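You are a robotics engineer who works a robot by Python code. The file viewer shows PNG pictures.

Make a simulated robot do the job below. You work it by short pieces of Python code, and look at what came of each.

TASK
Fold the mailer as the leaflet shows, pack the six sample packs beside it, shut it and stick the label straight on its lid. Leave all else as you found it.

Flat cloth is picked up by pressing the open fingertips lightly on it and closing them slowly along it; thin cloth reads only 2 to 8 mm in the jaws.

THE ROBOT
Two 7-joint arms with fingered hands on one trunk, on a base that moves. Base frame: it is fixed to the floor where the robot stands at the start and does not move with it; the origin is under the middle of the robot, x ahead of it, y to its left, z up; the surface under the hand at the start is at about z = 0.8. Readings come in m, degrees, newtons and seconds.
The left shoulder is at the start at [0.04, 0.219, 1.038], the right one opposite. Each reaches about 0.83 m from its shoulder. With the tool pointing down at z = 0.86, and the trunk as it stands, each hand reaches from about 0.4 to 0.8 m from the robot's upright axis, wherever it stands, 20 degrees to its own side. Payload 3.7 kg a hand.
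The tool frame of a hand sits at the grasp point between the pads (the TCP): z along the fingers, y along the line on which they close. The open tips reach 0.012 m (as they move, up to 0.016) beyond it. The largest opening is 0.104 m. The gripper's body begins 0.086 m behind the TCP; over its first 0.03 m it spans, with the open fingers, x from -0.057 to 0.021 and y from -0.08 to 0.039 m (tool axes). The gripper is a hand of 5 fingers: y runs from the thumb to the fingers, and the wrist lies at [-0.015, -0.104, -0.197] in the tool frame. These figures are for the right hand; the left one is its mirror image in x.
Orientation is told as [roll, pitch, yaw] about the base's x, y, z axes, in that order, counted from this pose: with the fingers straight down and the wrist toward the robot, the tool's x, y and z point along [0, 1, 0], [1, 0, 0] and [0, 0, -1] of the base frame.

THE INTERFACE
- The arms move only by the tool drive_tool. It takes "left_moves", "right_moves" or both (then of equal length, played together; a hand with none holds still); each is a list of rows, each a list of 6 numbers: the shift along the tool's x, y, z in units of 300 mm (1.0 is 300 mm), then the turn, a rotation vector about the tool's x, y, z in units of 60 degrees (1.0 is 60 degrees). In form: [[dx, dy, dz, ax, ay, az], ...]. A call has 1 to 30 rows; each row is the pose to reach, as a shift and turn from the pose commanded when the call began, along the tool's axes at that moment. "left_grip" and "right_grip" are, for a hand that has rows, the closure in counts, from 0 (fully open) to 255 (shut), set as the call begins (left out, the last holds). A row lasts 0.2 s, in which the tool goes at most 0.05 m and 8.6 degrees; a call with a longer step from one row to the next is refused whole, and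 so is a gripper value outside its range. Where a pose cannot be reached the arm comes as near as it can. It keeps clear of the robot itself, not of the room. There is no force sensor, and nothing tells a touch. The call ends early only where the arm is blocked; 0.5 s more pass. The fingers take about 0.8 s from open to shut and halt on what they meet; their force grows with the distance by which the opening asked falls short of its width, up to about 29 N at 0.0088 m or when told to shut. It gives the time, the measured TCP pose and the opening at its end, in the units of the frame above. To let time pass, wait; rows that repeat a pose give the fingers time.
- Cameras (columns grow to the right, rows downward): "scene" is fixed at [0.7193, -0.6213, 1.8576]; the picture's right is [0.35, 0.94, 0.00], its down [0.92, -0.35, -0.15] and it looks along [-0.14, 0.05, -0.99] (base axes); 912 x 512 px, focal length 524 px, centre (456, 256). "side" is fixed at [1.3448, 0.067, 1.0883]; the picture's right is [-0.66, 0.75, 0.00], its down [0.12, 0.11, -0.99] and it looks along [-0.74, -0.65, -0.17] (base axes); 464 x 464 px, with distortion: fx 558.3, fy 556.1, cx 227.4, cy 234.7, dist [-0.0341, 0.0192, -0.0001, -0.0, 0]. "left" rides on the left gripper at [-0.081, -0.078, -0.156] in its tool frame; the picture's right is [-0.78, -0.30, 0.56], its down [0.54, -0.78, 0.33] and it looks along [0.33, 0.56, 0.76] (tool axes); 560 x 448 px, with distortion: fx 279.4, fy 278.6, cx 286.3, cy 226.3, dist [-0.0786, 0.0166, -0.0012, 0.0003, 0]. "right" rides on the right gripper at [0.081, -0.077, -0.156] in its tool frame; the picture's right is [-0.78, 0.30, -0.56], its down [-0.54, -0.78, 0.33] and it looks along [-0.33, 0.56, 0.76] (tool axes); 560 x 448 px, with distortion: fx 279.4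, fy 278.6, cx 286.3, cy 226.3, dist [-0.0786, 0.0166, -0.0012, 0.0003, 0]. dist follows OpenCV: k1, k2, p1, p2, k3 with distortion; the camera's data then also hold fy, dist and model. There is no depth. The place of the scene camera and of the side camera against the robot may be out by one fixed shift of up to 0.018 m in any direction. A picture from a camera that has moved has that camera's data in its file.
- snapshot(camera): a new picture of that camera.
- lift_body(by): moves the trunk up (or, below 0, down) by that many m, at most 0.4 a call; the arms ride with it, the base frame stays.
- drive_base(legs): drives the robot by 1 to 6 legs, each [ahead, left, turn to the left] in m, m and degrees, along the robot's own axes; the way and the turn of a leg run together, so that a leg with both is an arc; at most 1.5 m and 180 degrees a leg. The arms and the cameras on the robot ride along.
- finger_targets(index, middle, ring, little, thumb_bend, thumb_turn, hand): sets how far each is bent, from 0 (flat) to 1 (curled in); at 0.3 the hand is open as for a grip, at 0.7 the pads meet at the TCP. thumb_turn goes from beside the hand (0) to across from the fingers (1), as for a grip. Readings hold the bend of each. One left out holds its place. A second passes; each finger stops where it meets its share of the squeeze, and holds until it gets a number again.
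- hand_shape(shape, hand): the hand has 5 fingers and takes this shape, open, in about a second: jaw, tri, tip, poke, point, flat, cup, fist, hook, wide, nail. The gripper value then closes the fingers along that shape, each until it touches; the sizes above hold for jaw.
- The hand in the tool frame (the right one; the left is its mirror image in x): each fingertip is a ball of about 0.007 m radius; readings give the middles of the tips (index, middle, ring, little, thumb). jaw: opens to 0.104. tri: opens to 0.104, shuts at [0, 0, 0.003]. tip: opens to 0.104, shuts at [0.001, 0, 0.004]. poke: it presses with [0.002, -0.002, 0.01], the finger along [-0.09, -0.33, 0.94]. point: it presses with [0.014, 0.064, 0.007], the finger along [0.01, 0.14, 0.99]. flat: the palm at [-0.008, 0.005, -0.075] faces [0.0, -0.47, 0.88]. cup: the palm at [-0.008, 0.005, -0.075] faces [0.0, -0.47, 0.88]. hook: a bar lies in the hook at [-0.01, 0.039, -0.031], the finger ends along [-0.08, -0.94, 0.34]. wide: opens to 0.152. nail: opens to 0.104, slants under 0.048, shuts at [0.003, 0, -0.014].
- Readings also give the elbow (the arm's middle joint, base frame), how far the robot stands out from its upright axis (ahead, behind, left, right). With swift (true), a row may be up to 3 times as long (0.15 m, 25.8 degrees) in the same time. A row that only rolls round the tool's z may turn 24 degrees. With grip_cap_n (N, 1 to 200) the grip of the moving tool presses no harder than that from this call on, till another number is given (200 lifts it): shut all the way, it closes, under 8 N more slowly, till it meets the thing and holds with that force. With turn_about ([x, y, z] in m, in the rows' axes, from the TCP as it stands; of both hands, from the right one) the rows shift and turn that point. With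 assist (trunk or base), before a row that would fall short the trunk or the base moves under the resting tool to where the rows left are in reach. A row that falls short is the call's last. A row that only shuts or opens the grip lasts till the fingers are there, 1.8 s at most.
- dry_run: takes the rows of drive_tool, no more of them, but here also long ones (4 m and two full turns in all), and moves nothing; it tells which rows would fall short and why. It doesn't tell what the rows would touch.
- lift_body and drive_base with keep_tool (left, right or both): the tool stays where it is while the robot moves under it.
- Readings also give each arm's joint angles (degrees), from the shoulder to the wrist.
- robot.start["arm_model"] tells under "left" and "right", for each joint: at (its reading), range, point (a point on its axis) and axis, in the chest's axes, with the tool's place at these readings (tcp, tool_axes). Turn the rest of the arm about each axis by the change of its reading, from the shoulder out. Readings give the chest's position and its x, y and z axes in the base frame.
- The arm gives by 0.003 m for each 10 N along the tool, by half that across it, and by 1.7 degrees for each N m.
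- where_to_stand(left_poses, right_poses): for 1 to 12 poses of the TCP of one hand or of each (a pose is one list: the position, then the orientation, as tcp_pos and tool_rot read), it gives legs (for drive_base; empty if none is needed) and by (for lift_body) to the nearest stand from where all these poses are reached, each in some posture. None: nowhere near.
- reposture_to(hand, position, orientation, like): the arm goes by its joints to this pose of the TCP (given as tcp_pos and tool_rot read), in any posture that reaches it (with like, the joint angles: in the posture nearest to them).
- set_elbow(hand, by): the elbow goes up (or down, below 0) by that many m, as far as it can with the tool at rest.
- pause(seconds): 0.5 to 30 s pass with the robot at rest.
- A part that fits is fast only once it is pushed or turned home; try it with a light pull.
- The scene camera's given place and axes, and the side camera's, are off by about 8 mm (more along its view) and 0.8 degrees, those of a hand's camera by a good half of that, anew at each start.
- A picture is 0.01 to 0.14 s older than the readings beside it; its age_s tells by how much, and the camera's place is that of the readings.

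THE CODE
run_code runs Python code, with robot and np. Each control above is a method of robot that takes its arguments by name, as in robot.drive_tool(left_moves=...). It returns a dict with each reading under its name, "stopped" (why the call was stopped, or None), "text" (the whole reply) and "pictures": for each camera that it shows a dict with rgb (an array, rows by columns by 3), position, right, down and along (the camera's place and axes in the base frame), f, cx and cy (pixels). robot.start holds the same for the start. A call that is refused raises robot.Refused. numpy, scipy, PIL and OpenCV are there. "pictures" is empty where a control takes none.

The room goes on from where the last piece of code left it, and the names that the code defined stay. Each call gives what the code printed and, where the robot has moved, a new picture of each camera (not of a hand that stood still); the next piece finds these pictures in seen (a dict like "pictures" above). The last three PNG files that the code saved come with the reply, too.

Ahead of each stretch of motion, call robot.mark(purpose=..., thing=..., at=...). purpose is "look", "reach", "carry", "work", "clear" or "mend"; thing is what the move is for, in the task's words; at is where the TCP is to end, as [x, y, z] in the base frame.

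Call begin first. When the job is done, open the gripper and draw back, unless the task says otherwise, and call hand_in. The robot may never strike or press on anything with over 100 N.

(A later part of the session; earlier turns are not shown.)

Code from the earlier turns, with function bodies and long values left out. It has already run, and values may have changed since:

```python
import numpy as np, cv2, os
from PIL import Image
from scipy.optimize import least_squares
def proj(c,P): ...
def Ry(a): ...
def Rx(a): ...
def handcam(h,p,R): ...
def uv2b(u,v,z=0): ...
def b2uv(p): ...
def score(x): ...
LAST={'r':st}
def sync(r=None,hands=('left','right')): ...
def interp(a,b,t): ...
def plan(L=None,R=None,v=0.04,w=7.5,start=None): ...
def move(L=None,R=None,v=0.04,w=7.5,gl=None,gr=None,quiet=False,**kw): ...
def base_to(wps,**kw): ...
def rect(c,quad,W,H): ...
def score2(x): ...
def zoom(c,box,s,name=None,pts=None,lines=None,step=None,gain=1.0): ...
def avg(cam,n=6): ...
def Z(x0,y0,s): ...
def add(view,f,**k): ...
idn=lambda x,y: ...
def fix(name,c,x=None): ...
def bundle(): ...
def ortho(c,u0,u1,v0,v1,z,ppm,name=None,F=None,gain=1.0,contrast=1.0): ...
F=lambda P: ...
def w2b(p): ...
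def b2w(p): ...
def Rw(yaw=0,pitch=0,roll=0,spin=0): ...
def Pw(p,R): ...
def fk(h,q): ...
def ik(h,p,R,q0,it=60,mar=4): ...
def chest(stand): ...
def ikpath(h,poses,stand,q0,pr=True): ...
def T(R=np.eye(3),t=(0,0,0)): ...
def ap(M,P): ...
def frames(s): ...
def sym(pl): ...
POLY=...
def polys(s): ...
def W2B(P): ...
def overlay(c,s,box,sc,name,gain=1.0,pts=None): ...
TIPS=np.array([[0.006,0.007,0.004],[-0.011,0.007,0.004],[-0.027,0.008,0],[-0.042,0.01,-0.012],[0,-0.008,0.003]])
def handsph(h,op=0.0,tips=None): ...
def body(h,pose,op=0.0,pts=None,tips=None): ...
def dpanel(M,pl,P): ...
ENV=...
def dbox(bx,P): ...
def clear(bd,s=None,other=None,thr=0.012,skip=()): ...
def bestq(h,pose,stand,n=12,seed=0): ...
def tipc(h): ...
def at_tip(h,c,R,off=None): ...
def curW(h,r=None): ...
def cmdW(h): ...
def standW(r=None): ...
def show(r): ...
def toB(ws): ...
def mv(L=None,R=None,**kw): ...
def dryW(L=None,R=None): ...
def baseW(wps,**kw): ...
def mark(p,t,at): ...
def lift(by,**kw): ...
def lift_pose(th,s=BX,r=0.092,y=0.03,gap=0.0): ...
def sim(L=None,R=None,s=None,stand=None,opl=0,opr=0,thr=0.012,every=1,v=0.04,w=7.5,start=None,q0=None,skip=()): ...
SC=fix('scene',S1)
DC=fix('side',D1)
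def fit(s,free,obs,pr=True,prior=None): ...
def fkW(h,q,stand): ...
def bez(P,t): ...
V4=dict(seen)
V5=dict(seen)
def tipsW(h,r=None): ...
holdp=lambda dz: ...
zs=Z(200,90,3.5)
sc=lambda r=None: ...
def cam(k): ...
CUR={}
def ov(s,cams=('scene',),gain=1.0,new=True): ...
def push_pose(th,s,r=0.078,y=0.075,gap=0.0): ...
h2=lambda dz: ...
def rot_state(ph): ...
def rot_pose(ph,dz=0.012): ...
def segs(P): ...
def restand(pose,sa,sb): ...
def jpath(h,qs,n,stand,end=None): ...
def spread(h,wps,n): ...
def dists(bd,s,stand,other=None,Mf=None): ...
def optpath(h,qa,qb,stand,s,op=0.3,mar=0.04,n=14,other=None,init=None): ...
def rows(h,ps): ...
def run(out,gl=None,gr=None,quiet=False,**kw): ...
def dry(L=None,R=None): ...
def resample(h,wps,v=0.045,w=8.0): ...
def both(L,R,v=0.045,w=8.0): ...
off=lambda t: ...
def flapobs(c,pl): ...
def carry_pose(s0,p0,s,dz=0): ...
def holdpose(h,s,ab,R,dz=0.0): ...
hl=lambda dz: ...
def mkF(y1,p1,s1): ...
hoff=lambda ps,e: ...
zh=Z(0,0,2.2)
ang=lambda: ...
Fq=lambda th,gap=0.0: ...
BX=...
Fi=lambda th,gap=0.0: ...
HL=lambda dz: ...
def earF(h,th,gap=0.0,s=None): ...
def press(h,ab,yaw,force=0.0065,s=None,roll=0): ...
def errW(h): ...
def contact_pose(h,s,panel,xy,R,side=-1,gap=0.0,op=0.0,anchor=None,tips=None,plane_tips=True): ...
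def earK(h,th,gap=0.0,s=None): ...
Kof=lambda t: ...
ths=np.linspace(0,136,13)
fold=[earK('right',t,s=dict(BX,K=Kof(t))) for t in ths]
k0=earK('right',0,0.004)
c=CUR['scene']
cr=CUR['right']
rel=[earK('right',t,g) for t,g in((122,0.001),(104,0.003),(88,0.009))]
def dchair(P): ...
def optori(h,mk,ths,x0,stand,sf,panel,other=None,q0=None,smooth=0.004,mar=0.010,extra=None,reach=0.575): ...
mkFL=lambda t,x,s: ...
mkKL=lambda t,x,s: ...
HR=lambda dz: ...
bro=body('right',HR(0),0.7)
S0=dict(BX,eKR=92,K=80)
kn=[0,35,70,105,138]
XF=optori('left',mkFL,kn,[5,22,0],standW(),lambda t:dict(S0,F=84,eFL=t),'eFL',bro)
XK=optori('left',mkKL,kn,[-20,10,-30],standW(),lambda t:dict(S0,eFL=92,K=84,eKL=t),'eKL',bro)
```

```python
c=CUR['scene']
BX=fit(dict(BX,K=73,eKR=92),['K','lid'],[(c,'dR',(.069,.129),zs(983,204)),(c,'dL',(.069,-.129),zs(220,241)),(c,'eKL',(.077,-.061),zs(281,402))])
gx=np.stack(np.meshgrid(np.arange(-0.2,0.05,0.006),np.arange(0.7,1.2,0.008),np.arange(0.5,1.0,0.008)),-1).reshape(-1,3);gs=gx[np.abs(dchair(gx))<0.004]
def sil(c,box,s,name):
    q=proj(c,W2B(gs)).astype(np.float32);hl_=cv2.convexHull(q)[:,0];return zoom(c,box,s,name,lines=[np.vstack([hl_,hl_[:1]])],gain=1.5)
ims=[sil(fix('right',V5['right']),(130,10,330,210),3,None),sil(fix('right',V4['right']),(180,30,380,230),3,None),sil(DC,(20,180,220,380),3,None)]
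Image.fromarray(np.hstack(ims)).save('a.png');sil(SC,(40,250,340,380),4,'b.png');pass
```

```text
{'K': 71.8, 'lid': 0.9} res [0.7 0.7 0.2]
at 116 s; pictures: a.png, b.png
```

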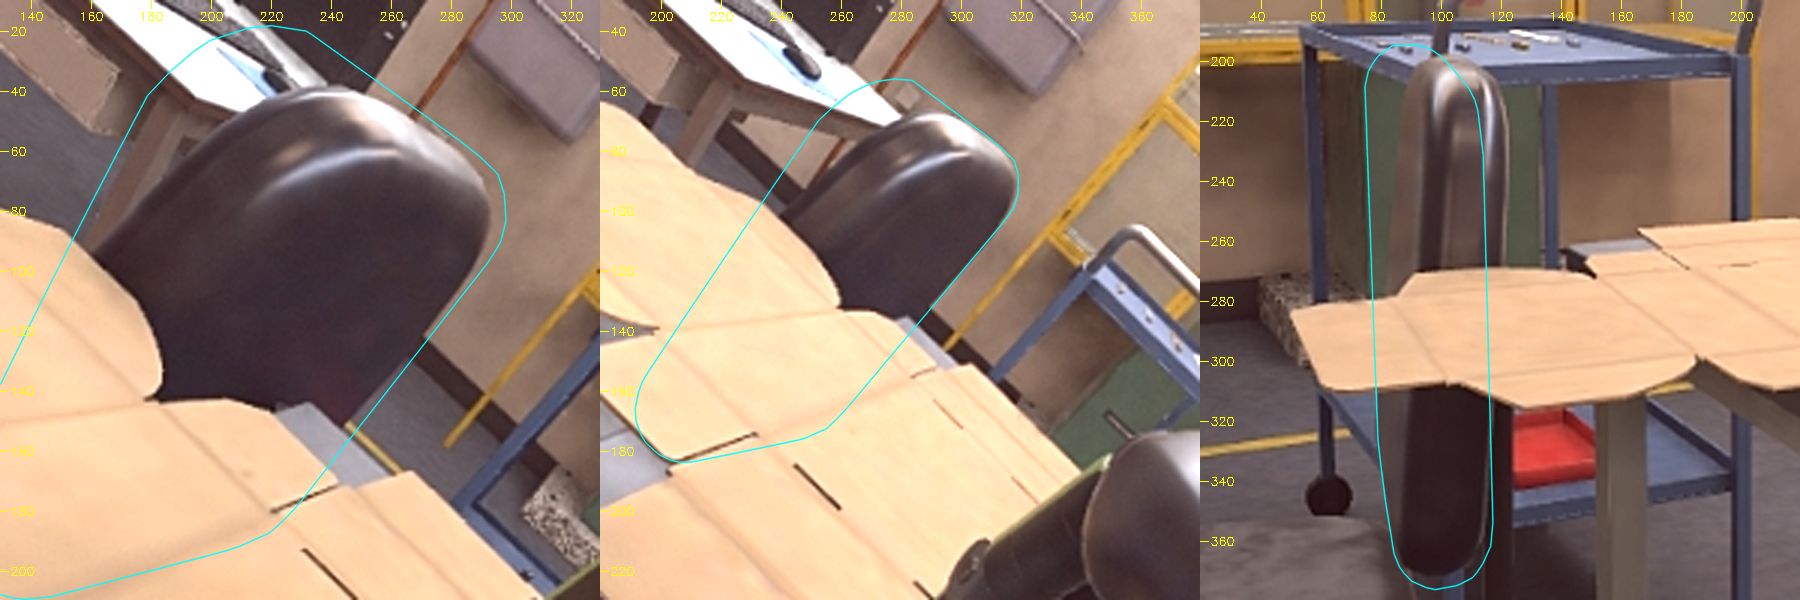

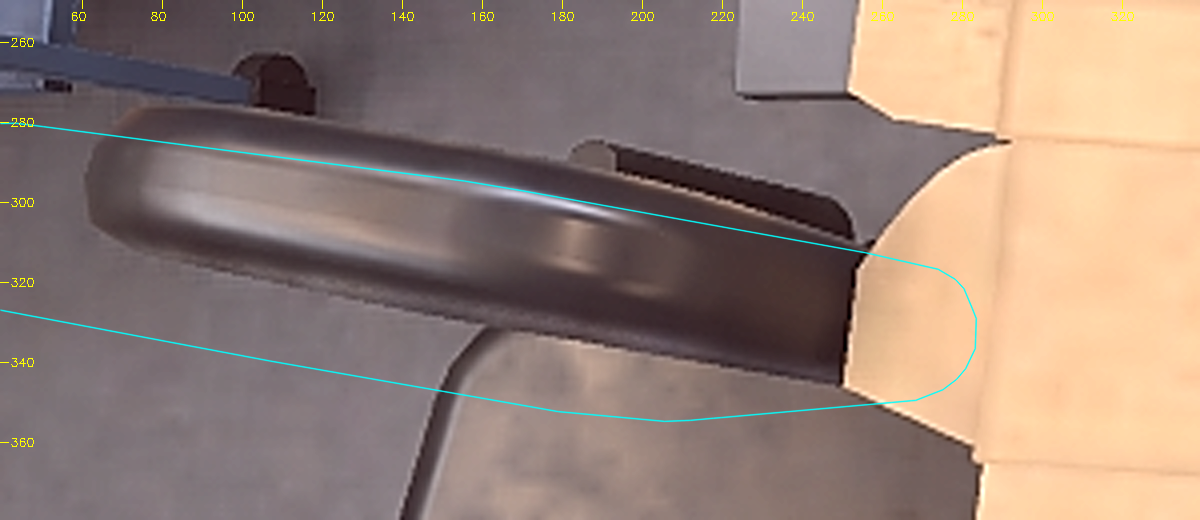

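```python
def dchair(P):
    o=np.array([-0.108,0.785,0]);e=np.array([0.19,0.98,0]);n=np.array([0.98,-0.19,0]);Q=P-o;Q=Q-np.outer((Q[:,2]-0.58)*0.065,n)
    a_=Q@e;z=Q[:,2];d2=np.hypot(np.maximum(0,np.maximum(0.055-a_,a_-0.22)),np.maximum(0,np.maximum(0.6-z,z-0.862)))
    return np.hypot(np.maximum(0,d2-0.055),Q@n)-0.034
ENV.pop('chair',None)
_clear=clear
def clear(bd,s=None,other=None,thr=0.012,skip=()):
    d=dchair(bd[0])-bd[1];i=np.argmin(d)
    return _clear(bd,s,other,thr,skip)+(' CHAIR/%s:%d'%(bd[2][i],1000*d[i]) if d[i]<0.06 else '')
def knots(th,kn,X): return [np.interp(th,kn,np.array(X)[:,i]) for i in range(np.shape(X)[1])]
XF=[(0,24,-2),(-8,21,-6),(-20,18,-11),(-34,14,-16),(-48,10,-17)]
XK=[(-24,8,-28),(-30,8,-24),(-34,8,-19),(-32,8,-17),(-26,9,-15)]
def eFL(t,gap=0.0):
    x=knots(t,kn,XF);return contact_pose('left',dict(BX,eFL=t,F=np.interp(t,[0,30,100,138],[81,90,88,80])),'eFL',(0.052,0.032),Rw(yaw=ang()+x[0],pitch=x[1],roll=x[2]),anchor=TIPS[0]*[-1,1,1],gap=gap)
KofL=lambda t:np.interp(t,[0,30,100,138],[72,88,86,73])
def eKL(t,gap=0.0):
    x=knots(t,kn,XK);return contact_pose('left',dict(BX,eKL=t,K=KofL(t)),'eKL',(np.interp(t,[0,60],[0.06,0.054]),-0.032),Rw(yaw=ang()+x[0],pitch=x[1],roll=x[2]),anchor=TIPS[0]*[-1,1,1],gap=gap)
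HR=lambda dz:holdpose('right',BX,(0.004,-0.030),Rw(yaw=ang()+85,pitch=3),dz+0.003)
pl_,Rl_=cmdW('left');pr_,Rr_=cmdW('right');f0=eFL(0,0.008)
Lw=[(pl_+[-0.004,0,0.05],Rl_),(np.array([0.02,0.55,0.915]),Rw(-65,6)),(np.array([-0.05,0.61,0.915]),Rw(-25,16)),(f0[0]+[-0.012,-0.005,0.04],f0[1]),f0]
Rww=[(pr_+[-0.015,-0.005,0.05],Rr_),(np.array([0.05,0.33,0.92]),Rw(68,10,4)),HR(0.10),HR(0.05),HR(0.012)]
q=sim(Lw,Rww,BX,every=2,thr=0.012,opl=0.3,opr=0.5)
ths=np.linspace(0,137,12);fold=[eFL(t) for t in ths]
st_=dict(left=f0,right=HR(0))
q=sim(fold,None,lambda f:dict(BX,eFL=137*f,F=np.interp(137*f,[0,30,100,138],[81,90,88,80])),every=2,opr=0.7,start=st_,q0=q)
k0=eKL(0,0.005)
way=[eFL(120,0.001),eFL(102,0.003),eFL(88,0.012),(np.array([0.05,0.675,0.84]),Rw(-24,10,-22)),(np.array([0.10,0.712,0.836]),k0[1]),(k0[0]+[0.006,0.035,0],k0[1]),k0]
st_['left']=fold[-1];q=sim(way,None,dict(BX,eFL=92),every=2,opr=0.7,start=st_,q0=q)
foldK=[eKL(t) for t in ths];st_['left']=k0
q=sim(foldK,None,lambda f:dict(BX,eFL=92,eKL=137*f,K=KofL(137*f)),every=2,opr=0.7,start=st_,q0=q)
dryW(Lw+fold[::2]+way+foldK[::2])
```

```text
0 l [0.044 0.519 0.837] [  72   47 -100   83  116  -44  -65]  | r [0.074 0.308 0.868] [  85   34 -123   91    9    0   88] eKR/tip:-1 eKR/fing:3
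2 l [0.035 0.529 0.88 ] [ 75  54 -97  93 113 -42 -55]  | r [0.061 0.314 0.902] [  96   31 -131   96   11    2   89] eKR/tip:7
4 l [0.02  0.55  0.915] [ 76  64 -97 104 107 -36 -41]  | r [0.05 0.33 0.92] [ 100   27 -131   95  -36   10  132] 
6 l [-0.003  0.57   0.915] [ 75  74 -99 115  88 -25 -17]  | r [0.049 0.366 0.92 ] [  98   22 -126   90  -45   16  138] 
8 l [-0.027  0.59   0.915] [ 67  82 -96 124  50 -20  23]  | r [0.048 0.401 0.92 ] [  96   15 -123   84  -46   22  137] 
10 l [-0.05   0.61   0.915] [ 54  88 -91 132   8 -24  68]  | r [0.048 0.437 0.919] [  94    9 -119   77  -48   29  134] 
12 l [-0.073  0.625  0.894] [ 44  88 -93 135 -25 -40 101] eFL/tip:10 | r [0.048 0.437 0.894] [  89    8 -118   74  -51   29  134] 
14 l [-0.096  0.64   0.873] [ 34  84 -96 136 -39 -60 115] eFL/tip:7 | r [0.048 0.437 0.869] [  85    8 -116   72  -54   29  133] 
16 l [-0.084  0.645  0.833] [ 31  79 -95 128 -42 -58 119] eFL/tip:0 eFL/fing:-1 CHAIR/fing:50 | r [0.048 0.437 0.831] [  79    7 -114   67  -57   29  130] base/tip:10
0 l [-0.076  0.645  0.835] [ 31  78 -93 127 -40 -57 118] eFL/tip:5 eFL/fing:0 CHAIR/fing:50
2 l [-0.044  0.648  0.838] [ 36  80 -90 122 -37 -40 118] eFL/tip:2 eFL/fing:0 CHAIR/palm:46
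4 l [-0.02   0.64   0.838] [ 39  79 -87 115 -34 -24 116] eFL/tip:2 eFL/fing:0 CHAIR/wrist:41
6 l [-0.003  0.622  0.839] [ 46  76 -89 108 -27  -8 110] eFL/tip:1 eFL/fing:0 CHAIR/wrist:32
8 l [0.005 0.599 0.839] [  64   72 -105  102  -23    6  108] eFL/tip:0 eFL/fing:1 CHAIR/wrist:27
10 l [-0.001  0.577  0.843] [  73   67 -113   98  -30   16  114] eFL/tip:0 eFL/fing:4 CHAIR/wrist:41
11 l [-0.007  0.567  0.844] [  75   65 -113   97  -34   21  117] eFL/tip:0 eFL/fing:7 CHAIR/wrist:50
0 l [-0.003  0.574  0.844] [  72   67 -111   98  -33   18  117] eFL/tip:-7 eFL/fing:-4 CHAIR/wrist:43
2 l [0.003 0.591 0.841] [  67   70 -107  100  -30   11  115] eFL/tip:-3 eFL/fing:-3 CHAIR/wrist:31
4 l [0.002 0.622 0.839] [ 53  75 -94 104 -26   2 109]  CHAIR/wrist:23
6 l [0.05  0.675 0.84 ] [  64   69 -100   80  -22   26  116]  CHAIR/wrist:3
8 l [0.1   0.712 0.836] [ 63  57 -97  54 -17  44 116]  CHAIR/fore:22
10 l [0.158 0.701 0.825] [ 63  40 -95  24 -17  56 115] table/tip:3 CHAIR/fore:41
11 l [0.152 0.666 0.825] [ 64  45 -96  42 -19  45 119] table/tip:3 eKL/tip:8 eKL/thumb:5 CHAIR/fore:42
0 l [0.144 0.666 0.828] [ 64  48 -96  46 -19  43 120] table/tip:6 eKL/tip:0 eKL/thumb:1 CHAIR/fore:41
2 l [0.102 0.662 0.838] [ 66  57 -98  63 -24  37 120] eKL/tip:1 eKL/thumb:6 CHAIR/fore:36
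4 l [0.078 0.645 0.839] [  67   61 -101   74  -29   31  122] eKL/tip:0 eKL/fing:6 CHAIR/fore:37
6 l [0.067 0.625 0.841] [  70   62 -105   81  -35   25  126] eKL/tip:0 eKL/fing:1 CHAIR/wrist:44
8 l [0.062 0.604 0.842] [  75   62 -111   87  -39   17  133] dL/fing:10 eKL/tip:2 eKL/fing:0 CHAIR/wrist:53
10 l [0.072 0.582 0.848] [  87   57 -128   92  -28    5  131] eKL/tip:2 eKL/fing:0
11 l [0.082 0.57  0.85 ] [  90   54 -132   93  -10    0  117] dL/fing:12 eKL/tip:1 eKL/fing:0
DRY: every row is in reach
at 116 s; pictures: scene, side
```

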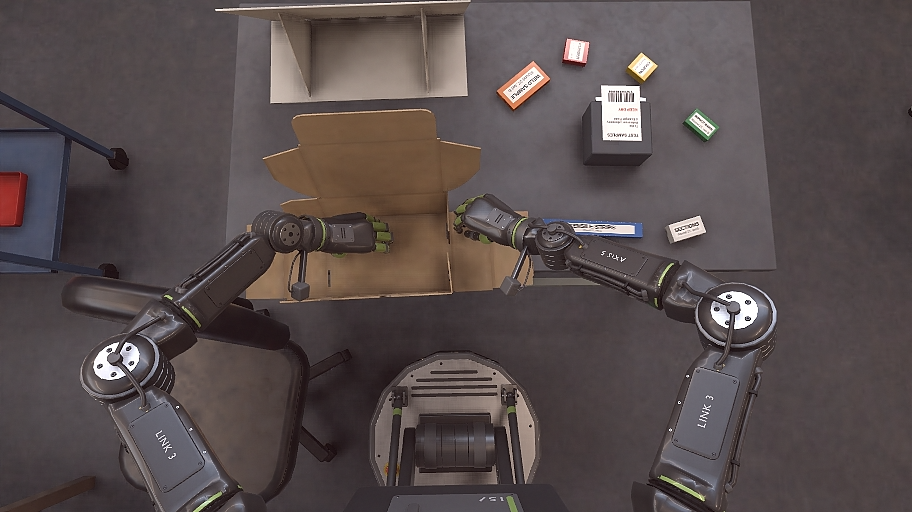

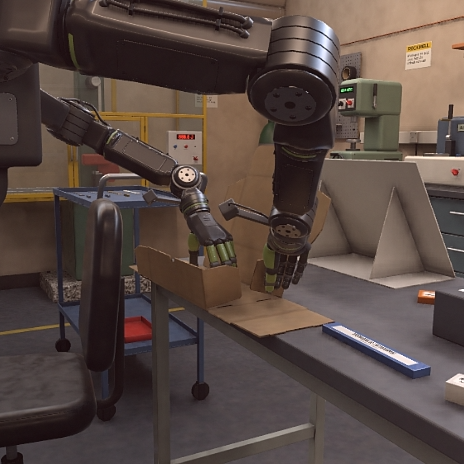

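```python
import inspect
print(BX)
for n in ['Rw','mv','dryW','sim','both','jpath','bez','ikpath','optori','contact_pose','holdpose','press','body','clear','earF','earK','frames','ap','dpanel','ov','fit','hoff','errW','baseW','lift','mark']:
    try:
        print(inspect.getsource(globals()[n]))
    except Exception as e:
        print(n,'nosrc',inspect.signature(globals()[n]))
ov(BX,['scene','side','left'])
```

```text
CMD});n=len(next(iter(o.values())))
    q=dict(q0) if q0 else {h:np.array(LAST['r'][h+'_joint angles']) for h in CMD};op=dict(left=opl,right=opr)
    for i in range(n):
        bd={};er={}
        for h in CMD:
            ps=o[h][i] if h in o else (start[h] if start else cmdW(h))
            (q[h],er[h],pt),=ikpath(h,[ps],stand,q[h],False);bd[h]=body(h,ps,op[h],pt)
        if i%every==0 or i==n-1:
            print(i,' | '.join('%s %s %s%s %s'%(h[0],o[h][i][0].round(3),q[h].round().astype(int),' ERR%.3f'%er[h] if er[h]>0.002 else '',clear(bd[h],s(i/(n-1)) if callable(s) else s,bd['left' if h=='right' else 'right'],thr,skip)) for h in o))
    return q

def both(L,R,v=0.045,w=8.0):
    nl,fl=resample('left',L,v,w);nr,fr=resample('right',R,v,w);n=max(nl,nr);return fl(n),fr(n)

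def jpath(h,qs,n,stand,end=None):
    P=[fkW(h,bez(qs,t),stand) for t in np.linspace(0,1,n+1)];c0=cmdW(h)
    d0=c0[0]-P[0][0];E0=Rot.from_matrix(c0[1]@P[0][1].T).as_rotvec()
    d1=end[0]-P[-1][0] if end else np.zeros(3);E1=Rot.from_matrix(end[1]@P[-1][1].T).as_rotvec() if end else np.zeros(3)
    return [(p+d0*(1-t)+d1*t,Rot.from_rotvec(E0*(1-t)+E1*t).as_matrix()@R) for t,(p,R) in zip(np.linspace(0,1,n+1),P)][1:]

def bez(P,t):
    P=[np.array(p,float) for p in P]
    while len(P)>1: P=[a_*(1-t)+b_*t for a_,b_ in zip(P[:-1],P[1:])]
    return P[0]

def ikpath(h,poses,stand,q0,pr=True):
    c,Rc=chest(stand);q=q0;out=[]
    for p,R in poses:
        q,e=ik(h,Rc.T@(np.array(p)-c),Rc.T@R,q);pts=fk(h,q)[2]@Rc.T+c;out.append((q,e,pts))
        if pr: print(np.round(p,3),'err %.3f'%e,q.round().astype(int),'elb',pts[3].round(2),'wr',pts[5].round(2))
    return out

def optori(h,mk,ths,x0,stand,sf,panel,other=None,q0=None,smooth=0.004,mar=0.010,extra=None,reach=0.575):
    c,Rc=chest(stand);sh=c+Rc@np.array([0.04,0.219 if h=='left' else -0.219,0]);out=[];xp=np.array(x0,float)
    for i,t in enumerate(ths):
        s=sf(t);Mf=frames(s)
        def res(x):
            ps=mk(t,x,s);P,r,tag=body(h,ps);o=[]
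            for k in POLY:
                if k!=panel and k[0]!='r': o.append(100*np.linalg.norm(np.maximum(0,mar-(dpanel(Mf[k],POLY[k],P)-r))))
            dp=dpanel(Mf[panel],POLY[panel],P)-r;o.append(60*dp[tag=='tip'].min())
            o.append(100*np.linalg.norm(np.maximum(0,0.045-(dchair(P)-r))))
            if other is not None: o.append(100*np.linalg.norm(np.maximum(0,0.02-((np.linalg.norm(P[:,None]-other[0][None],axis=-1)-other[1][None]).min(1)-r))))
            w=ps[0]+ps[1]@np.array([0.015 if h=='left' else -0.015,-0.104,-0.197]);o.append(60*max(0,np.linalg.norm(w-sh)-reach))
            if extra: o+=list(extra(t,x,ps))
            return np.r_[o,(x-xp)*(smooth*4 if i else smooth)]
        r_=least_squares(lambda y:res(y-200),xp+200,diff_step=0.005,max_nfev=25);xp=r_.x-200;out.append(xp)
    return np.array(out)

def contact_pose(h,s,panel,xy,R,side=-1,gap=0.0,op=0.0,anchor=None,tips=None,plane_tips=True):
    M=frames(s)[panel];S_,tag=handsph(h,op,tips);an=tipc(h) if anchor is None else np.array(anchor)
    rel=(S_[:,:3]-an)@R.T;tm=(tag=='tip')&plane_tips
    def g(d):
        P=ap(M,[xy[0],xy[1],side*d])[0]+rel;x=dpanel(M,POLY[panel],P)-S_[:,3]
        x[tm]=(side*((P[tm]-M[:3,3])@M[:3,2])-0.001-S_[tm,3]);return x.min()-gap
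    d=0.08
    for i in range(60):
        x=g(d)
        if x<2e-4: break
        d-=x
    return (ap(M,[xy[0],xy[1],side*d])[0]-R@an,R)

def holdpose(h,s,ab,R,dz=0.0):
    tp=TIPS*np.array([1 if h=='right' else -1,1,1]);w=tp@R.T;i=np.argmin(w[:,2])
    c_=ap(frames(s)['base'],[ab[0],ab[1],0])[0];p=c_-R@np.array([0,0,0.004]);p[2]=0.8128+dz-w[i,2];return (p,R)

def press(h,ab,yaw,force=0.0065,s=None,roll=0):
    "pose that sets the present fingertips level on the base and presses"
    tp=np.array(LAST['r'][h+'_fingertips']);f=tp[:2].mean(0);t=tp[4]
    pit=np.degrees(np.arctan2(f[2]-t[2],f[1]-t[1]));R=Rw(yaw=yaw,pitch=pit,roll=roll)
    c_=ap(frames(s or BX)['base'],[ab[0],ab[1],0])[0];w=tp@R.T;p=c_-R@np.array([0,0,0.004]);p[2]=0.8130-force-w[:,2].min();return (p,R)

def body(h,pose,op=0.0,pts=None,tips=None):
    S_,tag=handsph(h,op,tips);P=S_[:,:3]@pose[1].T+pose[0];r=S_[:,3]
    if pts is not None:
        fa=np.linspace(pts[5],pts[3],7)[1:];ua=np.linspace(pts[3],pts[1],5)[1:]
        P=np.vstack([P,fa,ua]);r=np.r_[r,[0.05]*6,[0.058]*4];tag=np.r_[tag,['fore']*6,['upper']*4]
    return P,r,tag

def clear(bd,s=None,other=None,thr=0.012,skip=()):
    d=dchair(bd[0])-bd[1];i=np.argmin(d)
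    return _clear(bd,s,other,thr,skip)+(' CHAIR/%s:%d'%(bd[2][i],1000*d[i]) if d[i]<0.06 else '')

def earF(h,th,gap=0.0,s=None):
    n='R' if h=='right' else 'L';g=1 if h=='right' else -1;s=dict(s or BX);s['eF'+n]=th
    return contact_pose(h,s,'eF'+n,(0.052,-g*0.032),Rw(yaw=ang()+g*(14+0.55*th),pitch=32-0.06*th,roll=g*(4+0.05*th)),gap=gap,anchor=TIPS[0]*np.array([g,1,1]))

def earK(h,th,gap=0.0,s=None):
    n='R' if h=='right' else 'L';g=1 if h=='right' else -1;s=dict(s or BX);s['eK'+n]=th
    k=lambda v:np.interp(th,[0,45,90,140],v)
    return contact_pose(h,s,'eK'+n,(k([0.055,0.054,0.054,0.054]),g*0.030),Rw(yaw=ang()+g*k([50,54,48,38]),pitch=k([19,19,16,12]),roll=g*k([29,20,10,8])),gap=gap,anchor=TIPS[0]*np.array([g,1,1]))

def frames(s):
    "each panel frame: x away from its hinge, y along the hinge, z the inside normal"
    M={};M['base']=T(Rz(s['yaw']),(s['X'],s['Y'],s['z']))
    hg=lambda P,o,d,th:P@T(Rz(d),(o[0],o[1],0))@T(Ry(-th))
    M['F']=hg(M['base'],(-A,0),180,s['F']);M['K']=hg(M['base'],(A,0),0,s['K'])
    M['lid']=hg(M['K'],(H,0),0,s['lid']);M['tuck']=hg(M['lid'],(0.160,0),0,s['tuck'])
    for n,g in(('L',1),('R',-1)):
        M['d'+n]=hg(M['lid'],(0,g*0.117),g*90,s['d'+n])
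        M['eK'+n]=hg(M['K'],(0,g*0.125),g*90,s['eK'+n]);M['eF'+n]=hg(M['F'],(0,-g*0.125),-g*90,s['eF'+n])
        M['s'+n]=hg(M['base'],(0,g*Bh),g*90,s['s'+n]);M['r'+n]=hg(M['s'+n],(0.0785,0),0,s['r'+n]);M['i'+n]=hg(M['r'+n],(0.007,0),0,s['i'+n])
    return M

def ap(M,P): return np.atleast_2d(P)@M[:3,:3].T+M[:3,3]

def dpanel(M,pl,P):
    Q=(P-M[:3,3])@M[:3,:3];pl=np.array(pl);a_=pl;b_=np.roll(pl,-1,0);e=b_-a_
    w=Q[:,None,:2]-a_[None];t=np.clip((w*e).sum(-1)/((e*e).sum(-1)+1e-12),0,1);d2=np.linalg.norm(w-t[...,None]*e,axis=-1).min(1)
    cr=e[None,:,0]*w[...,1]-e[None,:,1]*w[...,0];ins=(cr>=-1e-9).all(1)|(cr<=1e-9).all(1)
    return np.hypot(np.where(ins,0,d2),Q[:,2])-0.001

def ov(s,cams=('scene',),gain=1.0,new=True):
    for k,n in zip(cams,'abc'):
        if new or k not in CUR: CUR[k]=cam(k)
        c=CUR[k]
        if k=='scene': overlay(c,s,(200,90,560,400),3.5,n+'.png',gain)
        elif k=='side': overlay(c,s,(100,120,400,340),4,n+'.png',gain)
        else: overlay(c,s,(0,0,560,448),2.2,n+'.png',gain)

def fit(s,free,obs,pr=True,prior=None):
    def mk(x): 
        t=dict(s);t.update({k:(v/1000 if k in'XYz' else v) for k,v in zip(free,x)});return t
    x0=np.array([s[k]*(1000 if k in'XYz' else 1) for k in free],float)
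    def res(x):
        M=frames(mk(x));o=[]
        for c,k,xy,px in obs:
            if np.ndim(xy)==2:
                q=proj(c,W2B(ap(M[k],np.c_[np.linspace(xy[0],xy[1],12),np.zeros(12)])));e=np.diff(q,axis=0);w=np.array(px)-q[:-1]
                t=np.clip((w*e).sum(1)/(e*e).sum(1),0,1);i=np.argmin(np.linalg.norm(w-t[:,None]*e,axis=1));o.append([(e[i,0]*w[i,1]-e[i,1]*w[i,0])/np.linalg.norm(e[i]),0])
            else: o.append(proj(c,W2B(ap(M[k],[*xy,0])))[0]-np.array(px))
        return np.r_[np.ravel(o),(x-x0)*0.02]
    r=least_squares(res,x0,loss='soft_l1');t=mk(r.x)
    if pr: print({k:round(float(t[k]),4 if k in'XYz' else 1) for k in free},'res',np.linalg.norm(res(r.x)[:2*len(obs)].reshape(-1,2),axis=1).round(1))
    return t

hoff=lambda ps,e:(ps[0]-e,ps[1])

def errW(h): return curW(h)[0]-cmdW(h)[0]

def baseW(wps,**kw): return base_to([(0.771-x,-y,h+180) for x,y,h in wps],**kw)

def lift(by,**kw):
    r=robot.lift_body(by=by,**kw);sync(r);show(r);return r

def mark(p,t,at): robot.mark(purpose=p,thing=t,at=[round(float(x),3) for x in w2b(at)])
at 116 s; pictures: a.png, b.png, c.png
```

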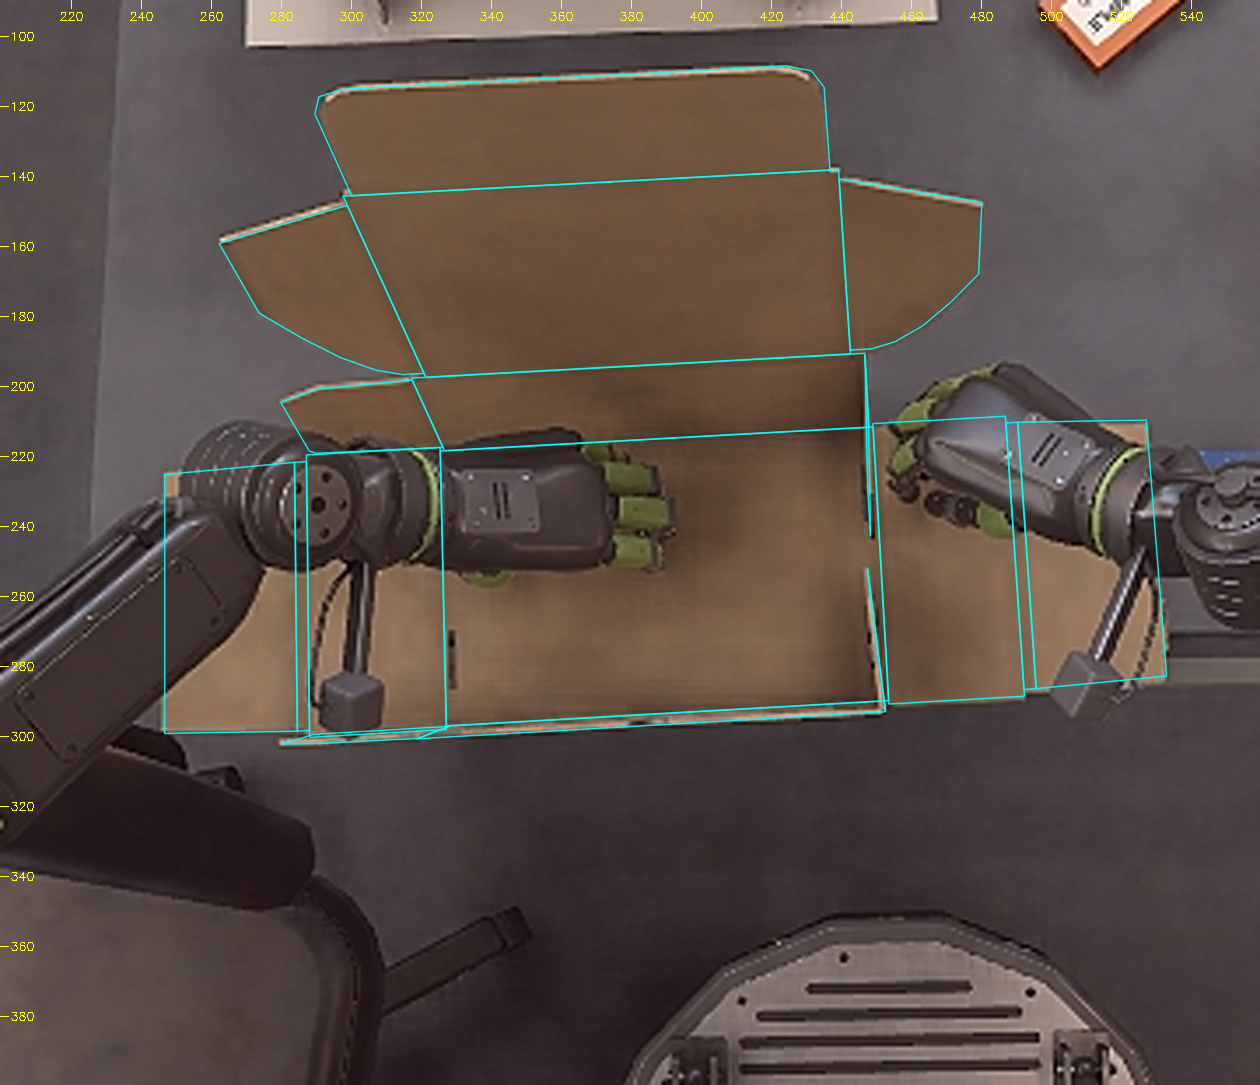

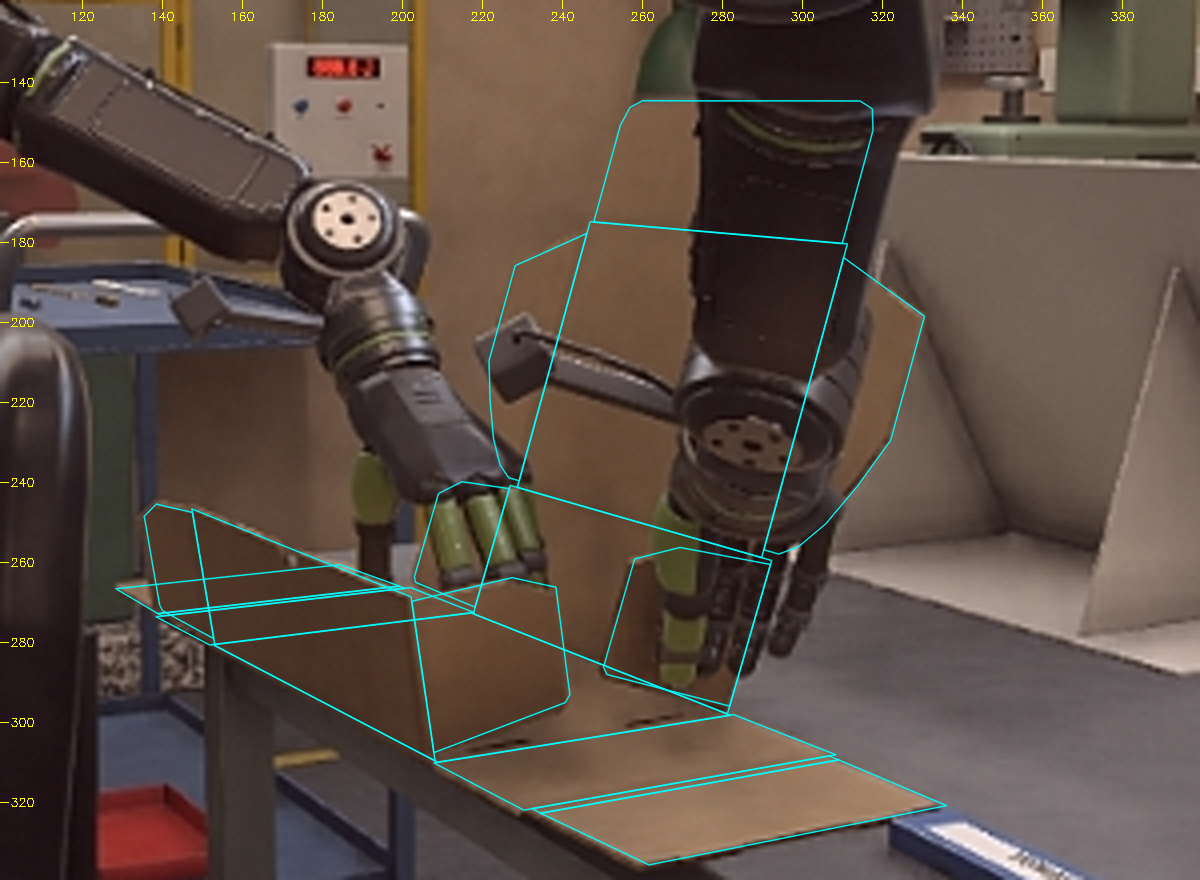

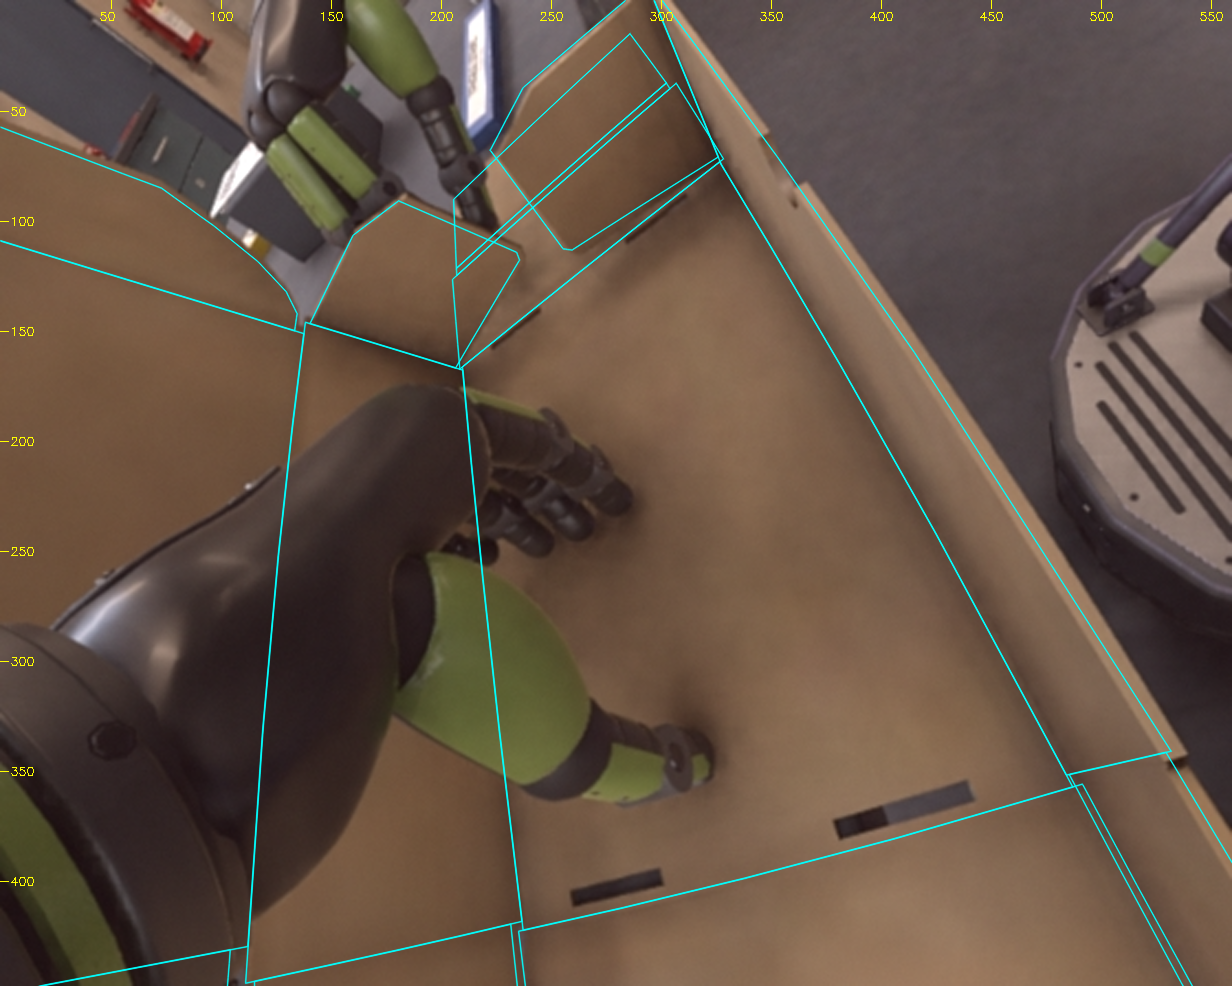

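```python
def ypr(R):
    from scipy.optimize import least_squares
    r=least_squares(lambda x:(Rw(*x)-R).ravel(),[np.degrees(np.arctan2(R[1,1],R[0,1])),0,0]);return r.x.round(0)
for nm in ['Lw','Rww','fold','way','foldK']:
    print(nm,len(globals()[nm]))
    for p,R in globals()[nm]: print('  ',np.round(p,3),ypr(R))
print(f0[0],ypr(f0[1]),k0[0],ypr(k0[1]))
```

```text
Lw 5
   [0.042 0.519 0.862] [-83.   0.  -0.]
   [0.02  0.55  0.915] [-65.   6.   0.]
   [-0.05   0.61   0.915] [-25.  16.   0.]
   [-0.096  0.64   0.873] [ 2. 24. -2.]
   [-0.084  0.645  0.833] [ 2. 24. -2.]
Rww 5
   [0.067 0.306 0.893] [51. 16. 10.]
   [0.05 0.33 0.92] [68. 10.  4.]
   [0.048 0.437 0.919] [87.  3.  0.]
   [0.048 0.437 0.869] [87.  3.  0.]
   [0.048 0.437 0.831] [87.  3.  0.]
fold 12
   [-0.076  0.645  0.835] [ 2. 24. -2.]
   [-0.06   0.648  0.837] [-0. 23. -3.]
   [-0.044  0.648  0.838] [-3. 22. -5.]
   [-0.031  0.645  0.838] [-6. 21. -6.]
   [-0.02   0.64   0.838] [-11.  20.  -8.]
   [-0.01   0.632  0.838] [-15.  19. -10.]
   [-0.003  0.622  0.839] [-19.  17. -12.]
   [0.002 0.611 0.839] [-24.  16. -13.]
   [0.005 0.599 0.839] [-29.  15. -15.]
   [0.003 0.588 0.841] [-35.  13. -16.]
   [-0.001  0.577  0.843] [-40.  12. -17.]
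   [-0.007  0.567  0.844] [-45.  10. -17.]
way 7
   [0.001 0.582 0.843] [-38.  12. -16.]
   [0.005 0.6   0.84 ] [-30.  14. -16.]
   [0.002 0.622 0.839] [-25.  16. -14.]
   [0.05  0.675 0.84 ] [-24.  10. -22.]
   [0.1   0.712 0.836] [-22.   8. -28.]
   [0.158 0.701 0.825] [-22.   8. -28.]
   [0.152 0.666 0.825] [-22.   8. -28.]
foldK 12
   [0.144 0.666 0.828] [-22.   8. -28.]
   [0.124 0.666 0.835] [-24.   8. -27.]
   [0.102 0.662 0.838] [-26.   8. -25.]
   [0.086 0.653 0.838] [-28.   8. -24.]
   [0.078 0.645 0.839] [-29.   8. -22.]
   [0.072 0.635 0.84 ] [-31.   8. -20.]
   [0.067 0.625 0.841] [-31.   8. -19.]
   [0.064 0.614 0.841] [-31.   8. -18.]
   [0.062 0.604 0.842] [-30.   8. -17.]
   [0.066 0.593 0.846] [-28.   8. -17.]
   [0.072 0.582 0.848] [-26.   9. -16.]
   [0.082 0.57  0.85 ] [-24.   9. -15.]
[-0.0842  0.6446  0.8333] [ 2. 24. -2.] [0.1517 0.6659 0.8253] [-22.   8. -28.]
at 116 s; pictures: none, as the robot has not moved
```

```python
P=lambda x,y,z,*a,**k:(np.array([x,y,z],float),Rw(*a,**k))
f0=eFL(0,0.014)
Lw=[P(0.044,0.519,0.866,-83),P(0.02,0.55,0.918,-65,6),P(-0.055,0.61,0.918,-25,16),P(-0.102,0.635,0.885,2,24,-2),(f0[0]+[-0.006,0,0.006],f0[1]),f0]
Rww=[P(0.075,0.292,0.868,42,12,8),P(0.062,0.295,0.915,53,12,8),P(0.05,0.335,0.928,68,8,4),P(0.048,0.425,0.922,87,3),P(0.048,0.437,0.869,87,3),HR(0.012)]
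a_,b_=both(Lw,Rww)
print(len(a_))
q1=sim(a_,b_,BX,opl=0.3,opr=0.3,v=0.05,w=8.5,thr=0.012)
st={'left':f0,'right':HR(0)}
s1=dict(BX,eFL=92)
way=[eFL(115,0.002),eFL(95,0.003),eFL(80,0.008),P(0.035,0.665,0.845,-26,14,-8),P(0.095,0.705,0.845,-24,10,-12),P(0.145,0.712,0.838,-22,8,-22),P(0.162,0.690,0.832,-22,8,-28)]
k0=eKL(0,0.008);print(k0[0]);k0=(k0[0]+[0.002,0,0.004],k0[1]);way.append(k0)
q2=sim(fold,None,lambda t:dict(BX,eFL=137*t),start=st,q0=q1,opr=0.7,every=3)
q3=sim(way,None,s1,start={'left':fold[-1],'right':HR(0)},q0=q2,opr=0.7)
```

```text
14
0 l [0.044 0.519 0.855] [  74   48 -100   85  116  -45  -63]  | r [0.078 0.301 0.856] [  85   33 -124   92   11   -6   88] 
1 l [0.037 0.528 0.882] [ 76  54 -99  92 114 -43 -56]  | r [0.075 0.292 0.868] [  88   34 -125   97   17  -13   86] 
2 l [0.027 0.541 0.903] [ 77  60 -99  99 111 -38 -48]  | r [0.069 0.293 0.89 ] [  94   34 -129   98   25   -8   79] 
3 l [0.016 0.553 0.918] [ 78  66 -99 106 106 -34 -38]  | r [0.063 0.295 0.912] [ 100   32 -134   99   40   -1   65] 
4 l [0.002 0.564 0.918] [  77   71 -101  112   95  -27  -25]  | r [0.058 0.307 0.919] [ 104   28 -138   98   18    2   88] 
5 l [-0.012  0.575  0.918] [  76   76 -101  118   79  -22   -8]  | r [0.054 0.32  0.923] [ 104   26 -136   97  -17    6  120] 
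6 l [-0.026  0.587  0.918] [  71   81 -100  123   57  -20   16]  | r [0.05  0.334 0.928] [ 103   25 -133   95  -36   10  136] 
7 l [-0.04   0.598  0.918] [ 64  85 -96 128  32 -20  42]  | r [0.05  0.357 0.927] [ 100   22 -129   92  -43   15  140] 
8 l [-0.054  0.609  0.918] [ 58  89 -94 132   9 -24  66]  | r [0.049 0.381 0.925] [  99   18 -126   87  -44   19  138] 
9 l [-0.067  0.616  0.91 ] [ 53  90 -95 135 -12 -31  88]  | r [0.048 0.405 0.923] [  97   14 -123   83  -46   24  136] 
10 l [-0.08   0.623  0.901] [ 47  89 -97 137 -26 -41 101]  | r [0.048 0.426 0.918] [  94   10 -120   78  -47   28  134] 
11 l [-0.093  0.63   0.891] [ 42  87 -99 139 -34 -52 110]  | r [0.048 0.432 0.889] [  90    9 -119   75  -50   28  133] 
12 l [-0.1    0.638  0.872] [  37   84 -100  136  -40  -60  116] eFL/tip:12 | r [0.048 0.437 0.861] [  85    7 -118   71  -52   28  132] 
13 l [-0.09   0.644  0.832] [ 34  79 -99 128 -43 -59 120] eFL/tip:6 eFL/fing:5 CHAIR/fing:49 | r [0.048 0.437 0.831] [  80    7 -116   67  -54   28  129] base/tip:11
[0.1559 0.666  0.824 ]
0 l [-0.076  0.645  0.835] [ 35  78 -98 127 -40 -58 119] eFL/tip:5 eFL/fing:0 CHAIR/fing:50
3 l [-0.031  0.645  0.838] [ 41  80 -92 119 -35 -33 118] eFL/tip:-3 eFL/fing:-8 CHAIR/palm:42
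6 l [-0.003  0.622  0.839] [ 48  76 -91 108 -30  -8 113] eFL/tip:-1 eFL/fing:-2 CHAIR/wrist:32
9 l [0.003 0.588 0.841] [  68   70 -108  100  -28   12  113] eFL/tip:1 eFL/fing:4 CHAIR/wrist:32
11 l [-0.007  0.567  0.844] [  74   66 -112   97  -36   21  118] eFL/tip:0 eFL/fing:6 CHAIR/wrist:50
0 l [-0.002  0.577  0.843] [  71   68 -110   98  -34   17  118] eFL/tip:-8 eFL/fing:-3 CHAIR/wrist:41
1 l [0.003 0.587 0.842] [  68   69 -107   99  -32   13  116] eFL/tip:-7 eFL/fing:-7 CHAIR/wrist:33
2 l [0.004 0.597 0.841] [  64   71 -104  101  -30    9  115] eFL/tip:-7 eFL/fing:-9 CHAIR/wrist:29
3 l [0.004 0.606 0.839] [  59   73 -100  103  -28    4  112] eFL/tip:0 eFL/fing:0 CHAIR/wrist:26
4 l [-0.002  0.625  0.839] [ 48  76 -90 106 -29  -3 111]  CHAIR/wrist:25
5 l [0.016 0.645 0.842] [  61   75 -102  102  -26    1  110]  CHAIR/wrist:18
6 l [0.035 0.665 0.845] [  71   74 -111   97  -28    5  112]  CHAIR/wrist:18
7 l [0.065 0.685 0.845] [  74   70 -111   87  -26   13  115]  CHAIR/wrist:18
8 l [0.095 0.705 0.845] [  74   65 -110   76  -25   21  117]  CHAIR/wrist:31
9 l [0.12  0.708 0.841] [  71   59 -106   62  -20   31  116]  CHAIR/fore:44
10 l [0.145 0.712 0.838] [  69   50 -103   45  -16   43  116]  CHAIR/fore:52
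11 l [0.162 0.69  0.832] [  65   40 -101   28  -13   54  115] table/tip:10 CHAIR/fore:50
12 l [0.158 0.666 0.828] [  66   44 -101   39  -14   46  117] table/tip:6 eKL/thumb:8 CHAIR/fore:48
at 116 s; pictures: none, as the robot has not moved
```

```python
way=[eFL(115,0.002),eFL(95,0.004),P(0.016,0.622,0.848,-25,10,-10),P(0.045,0.655,0.852,-18,6,-6),P(0.095,0.698,0.848,-16,6,-10),P(0.145,0.708,0.840,-19,8,-21),P(0.163,0.690,0.832,-22,8,-28),k0]
q3=sim(way,None,s1,start={'left':fold[-1],'right':HR(0)},q0=q2,opr=0.7)
print(dryW(a_,b_))
```

```text
0 l [-0.002  0.577  0.843] [  71   68 -110   98  -34   17  118] eFL/tip:-8 eFL/fing:-3 CHAIR/wrist:41
1 l [0.003 0.587 0.842] [  68   69 -107   99  -32   13  116] eFL/tip:-7 eFL/fing:-7 CHAIR/wrist:33
2 l [0.004 0.597 0.841] [  64   71 -104  101  -30    9  115] eFL/tip:-8 eFL/fing:-9 CHAIR/wrist:28
3 l [0.004 0.607 0.839] [  59   73 -100  102  -28    4  112] eFL/tip:1 eFL/fing:1 CHAIR/wrist:26
4 l [0.01  0.615 0.844] [  78   71 -121  104  -21    0  110] eFL/tip:8 eFL/fing:8 CHAIR/wrist:38
5 l [0.016 0.622 0.848] [  87   70 -129  105   23   -4   69]  CHAIR/wrist:50
6 l [0.03  0.639 0.85 ] [  83   71 -122  103   45  -10   48]  CHAIR/wrist:53
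7 l [0.045 0.655 0.852] [  82   70 -118  102   48  -15   46]  CHAIR/wrist:58
8 l [0.07  0.676 0.85 ] [  83   67 -120   93   78  -11   19]  CHAIR/wrist:51
9 l [0.095 0.698 0.848] [  77   66 -111   83  111  -14  -14]  CHAIR/wrist:48
10 l [0.12  0.703 0.844] [ 63  61 -91  70 130 -26 -38]  CHAIR/fore:47
11 l [0.145 0.708 0.84 ] [ 56  53 -76  52 135 -40 -48]  CHAIR/fore:43
12 l [0.154 0.699 0.836] [ 55  47 -68  42 133 -49 -51]  CHAIR/fore:39
13 l [0.163 0.69  0.832] [ 56  39 -62  27 131 -58 -57] table/tip:10 CHAIR/fore:42
14 l [0.158 0.666 0.828] [ 52  42 -61  39 127 -52 -50] table/tip:6 eKL/thumb:8 CHAIR/fore:35
DRY: every row is in reach
True
at 116 s; pictures: scene, side
```

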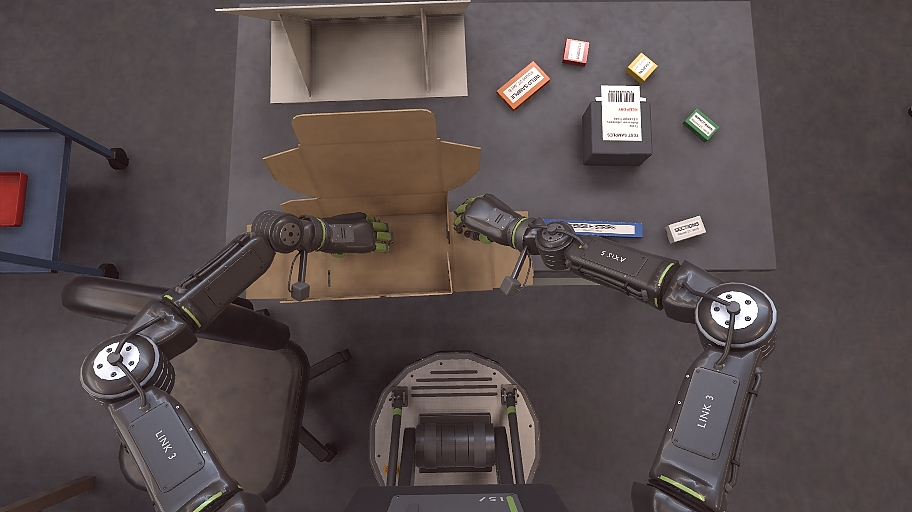

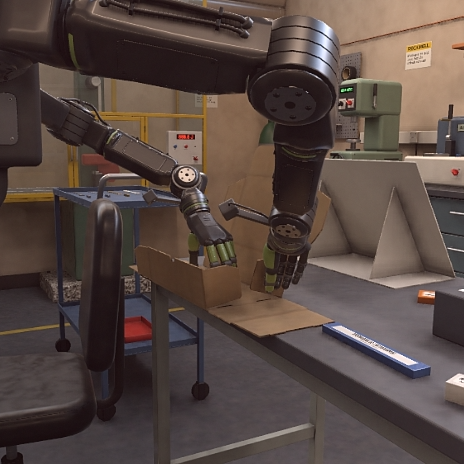

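```python
sim(a_[:6],b_[:6],BX,opl=0.7,opr=0.73,v=0.05,w=8.5,thr=0.012)
mark('reach','mailer: hold the base, front-left ear',HR(0)[0])
mv(a_[:3],b_[:3],v=0.05,w=8.5,quiet=True)
mv(a_[3:],b_[3:],v=0.05,w=8.5,gl=250,gr=70)
ov(BX,['scene','right','left'])
```

```text
0 l [0.044 0.519 0.855] [  74   48 -100   85  116  -45  -63]  | r [0.078 0.301 0.856] [  85   33 -124   92   11   -6   88] eKR/tip:-1 eKR/fing:3
1 l [0.037 0.528 0.882] [ 76  54 -99  92 114 -43 -56]  | r [0.075 0.292 0.868] [  88   34 -125   97   17  -13   86] eKR/tip:10
2 l [0.027 0.541 0.903] [ 77  60 -99  99 111 -38 -48]  | r [0.069 0.293 0.89 ] [  94   34 -129   98   25   -8   79] eKR/tip:7
3 l [0.016 0.553 0.918] [ 78  66 -99 106 106 -34 -38]  | r [0.063 0.295 0.912] [ 100   32 -134   99   40   -1   65] 
4 l [0.002 0.564 0.918] [  77   71 -101  112   95  -27  -25]  | r [0.058 0.307 0.919] [ 104   28 -138   98   18    2   88] 
5 l [-0.012  0.575  0.918] [  76   76 -101  118   79  -22   -8]  | r [0.054 0.32  0.923] [ 104   26 -136   97  -17    6  120] 
t 120.9 stopped None stand [-0.43   0.341  0.2    1.228]
  l [-0.0875  0.6425  0.8296] err mm [ 2.7 -1.8 -2.7] deg 0.7 w 0.0024 q [  49   78 -115  128  -43  -61  123] elb [-0.34  0.86  1.17] bend [0.7, 0.7, 0.69, 0.65, 0.69, 1.0]
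  r [0.0479 0.4374 0.8294] err mm [ 0.3  0.8 -2. ] deg 0.4 w 0.078 q [  88    0 -133   66  -19   23  108] elb [-0.07  0.13  1.2 ] bend [0.41, 0.41, 0.41, 0.44, 0.39, 0.99]
at 121 s; pictures: scene, right, left, side, a.png, b.png, c.png
```

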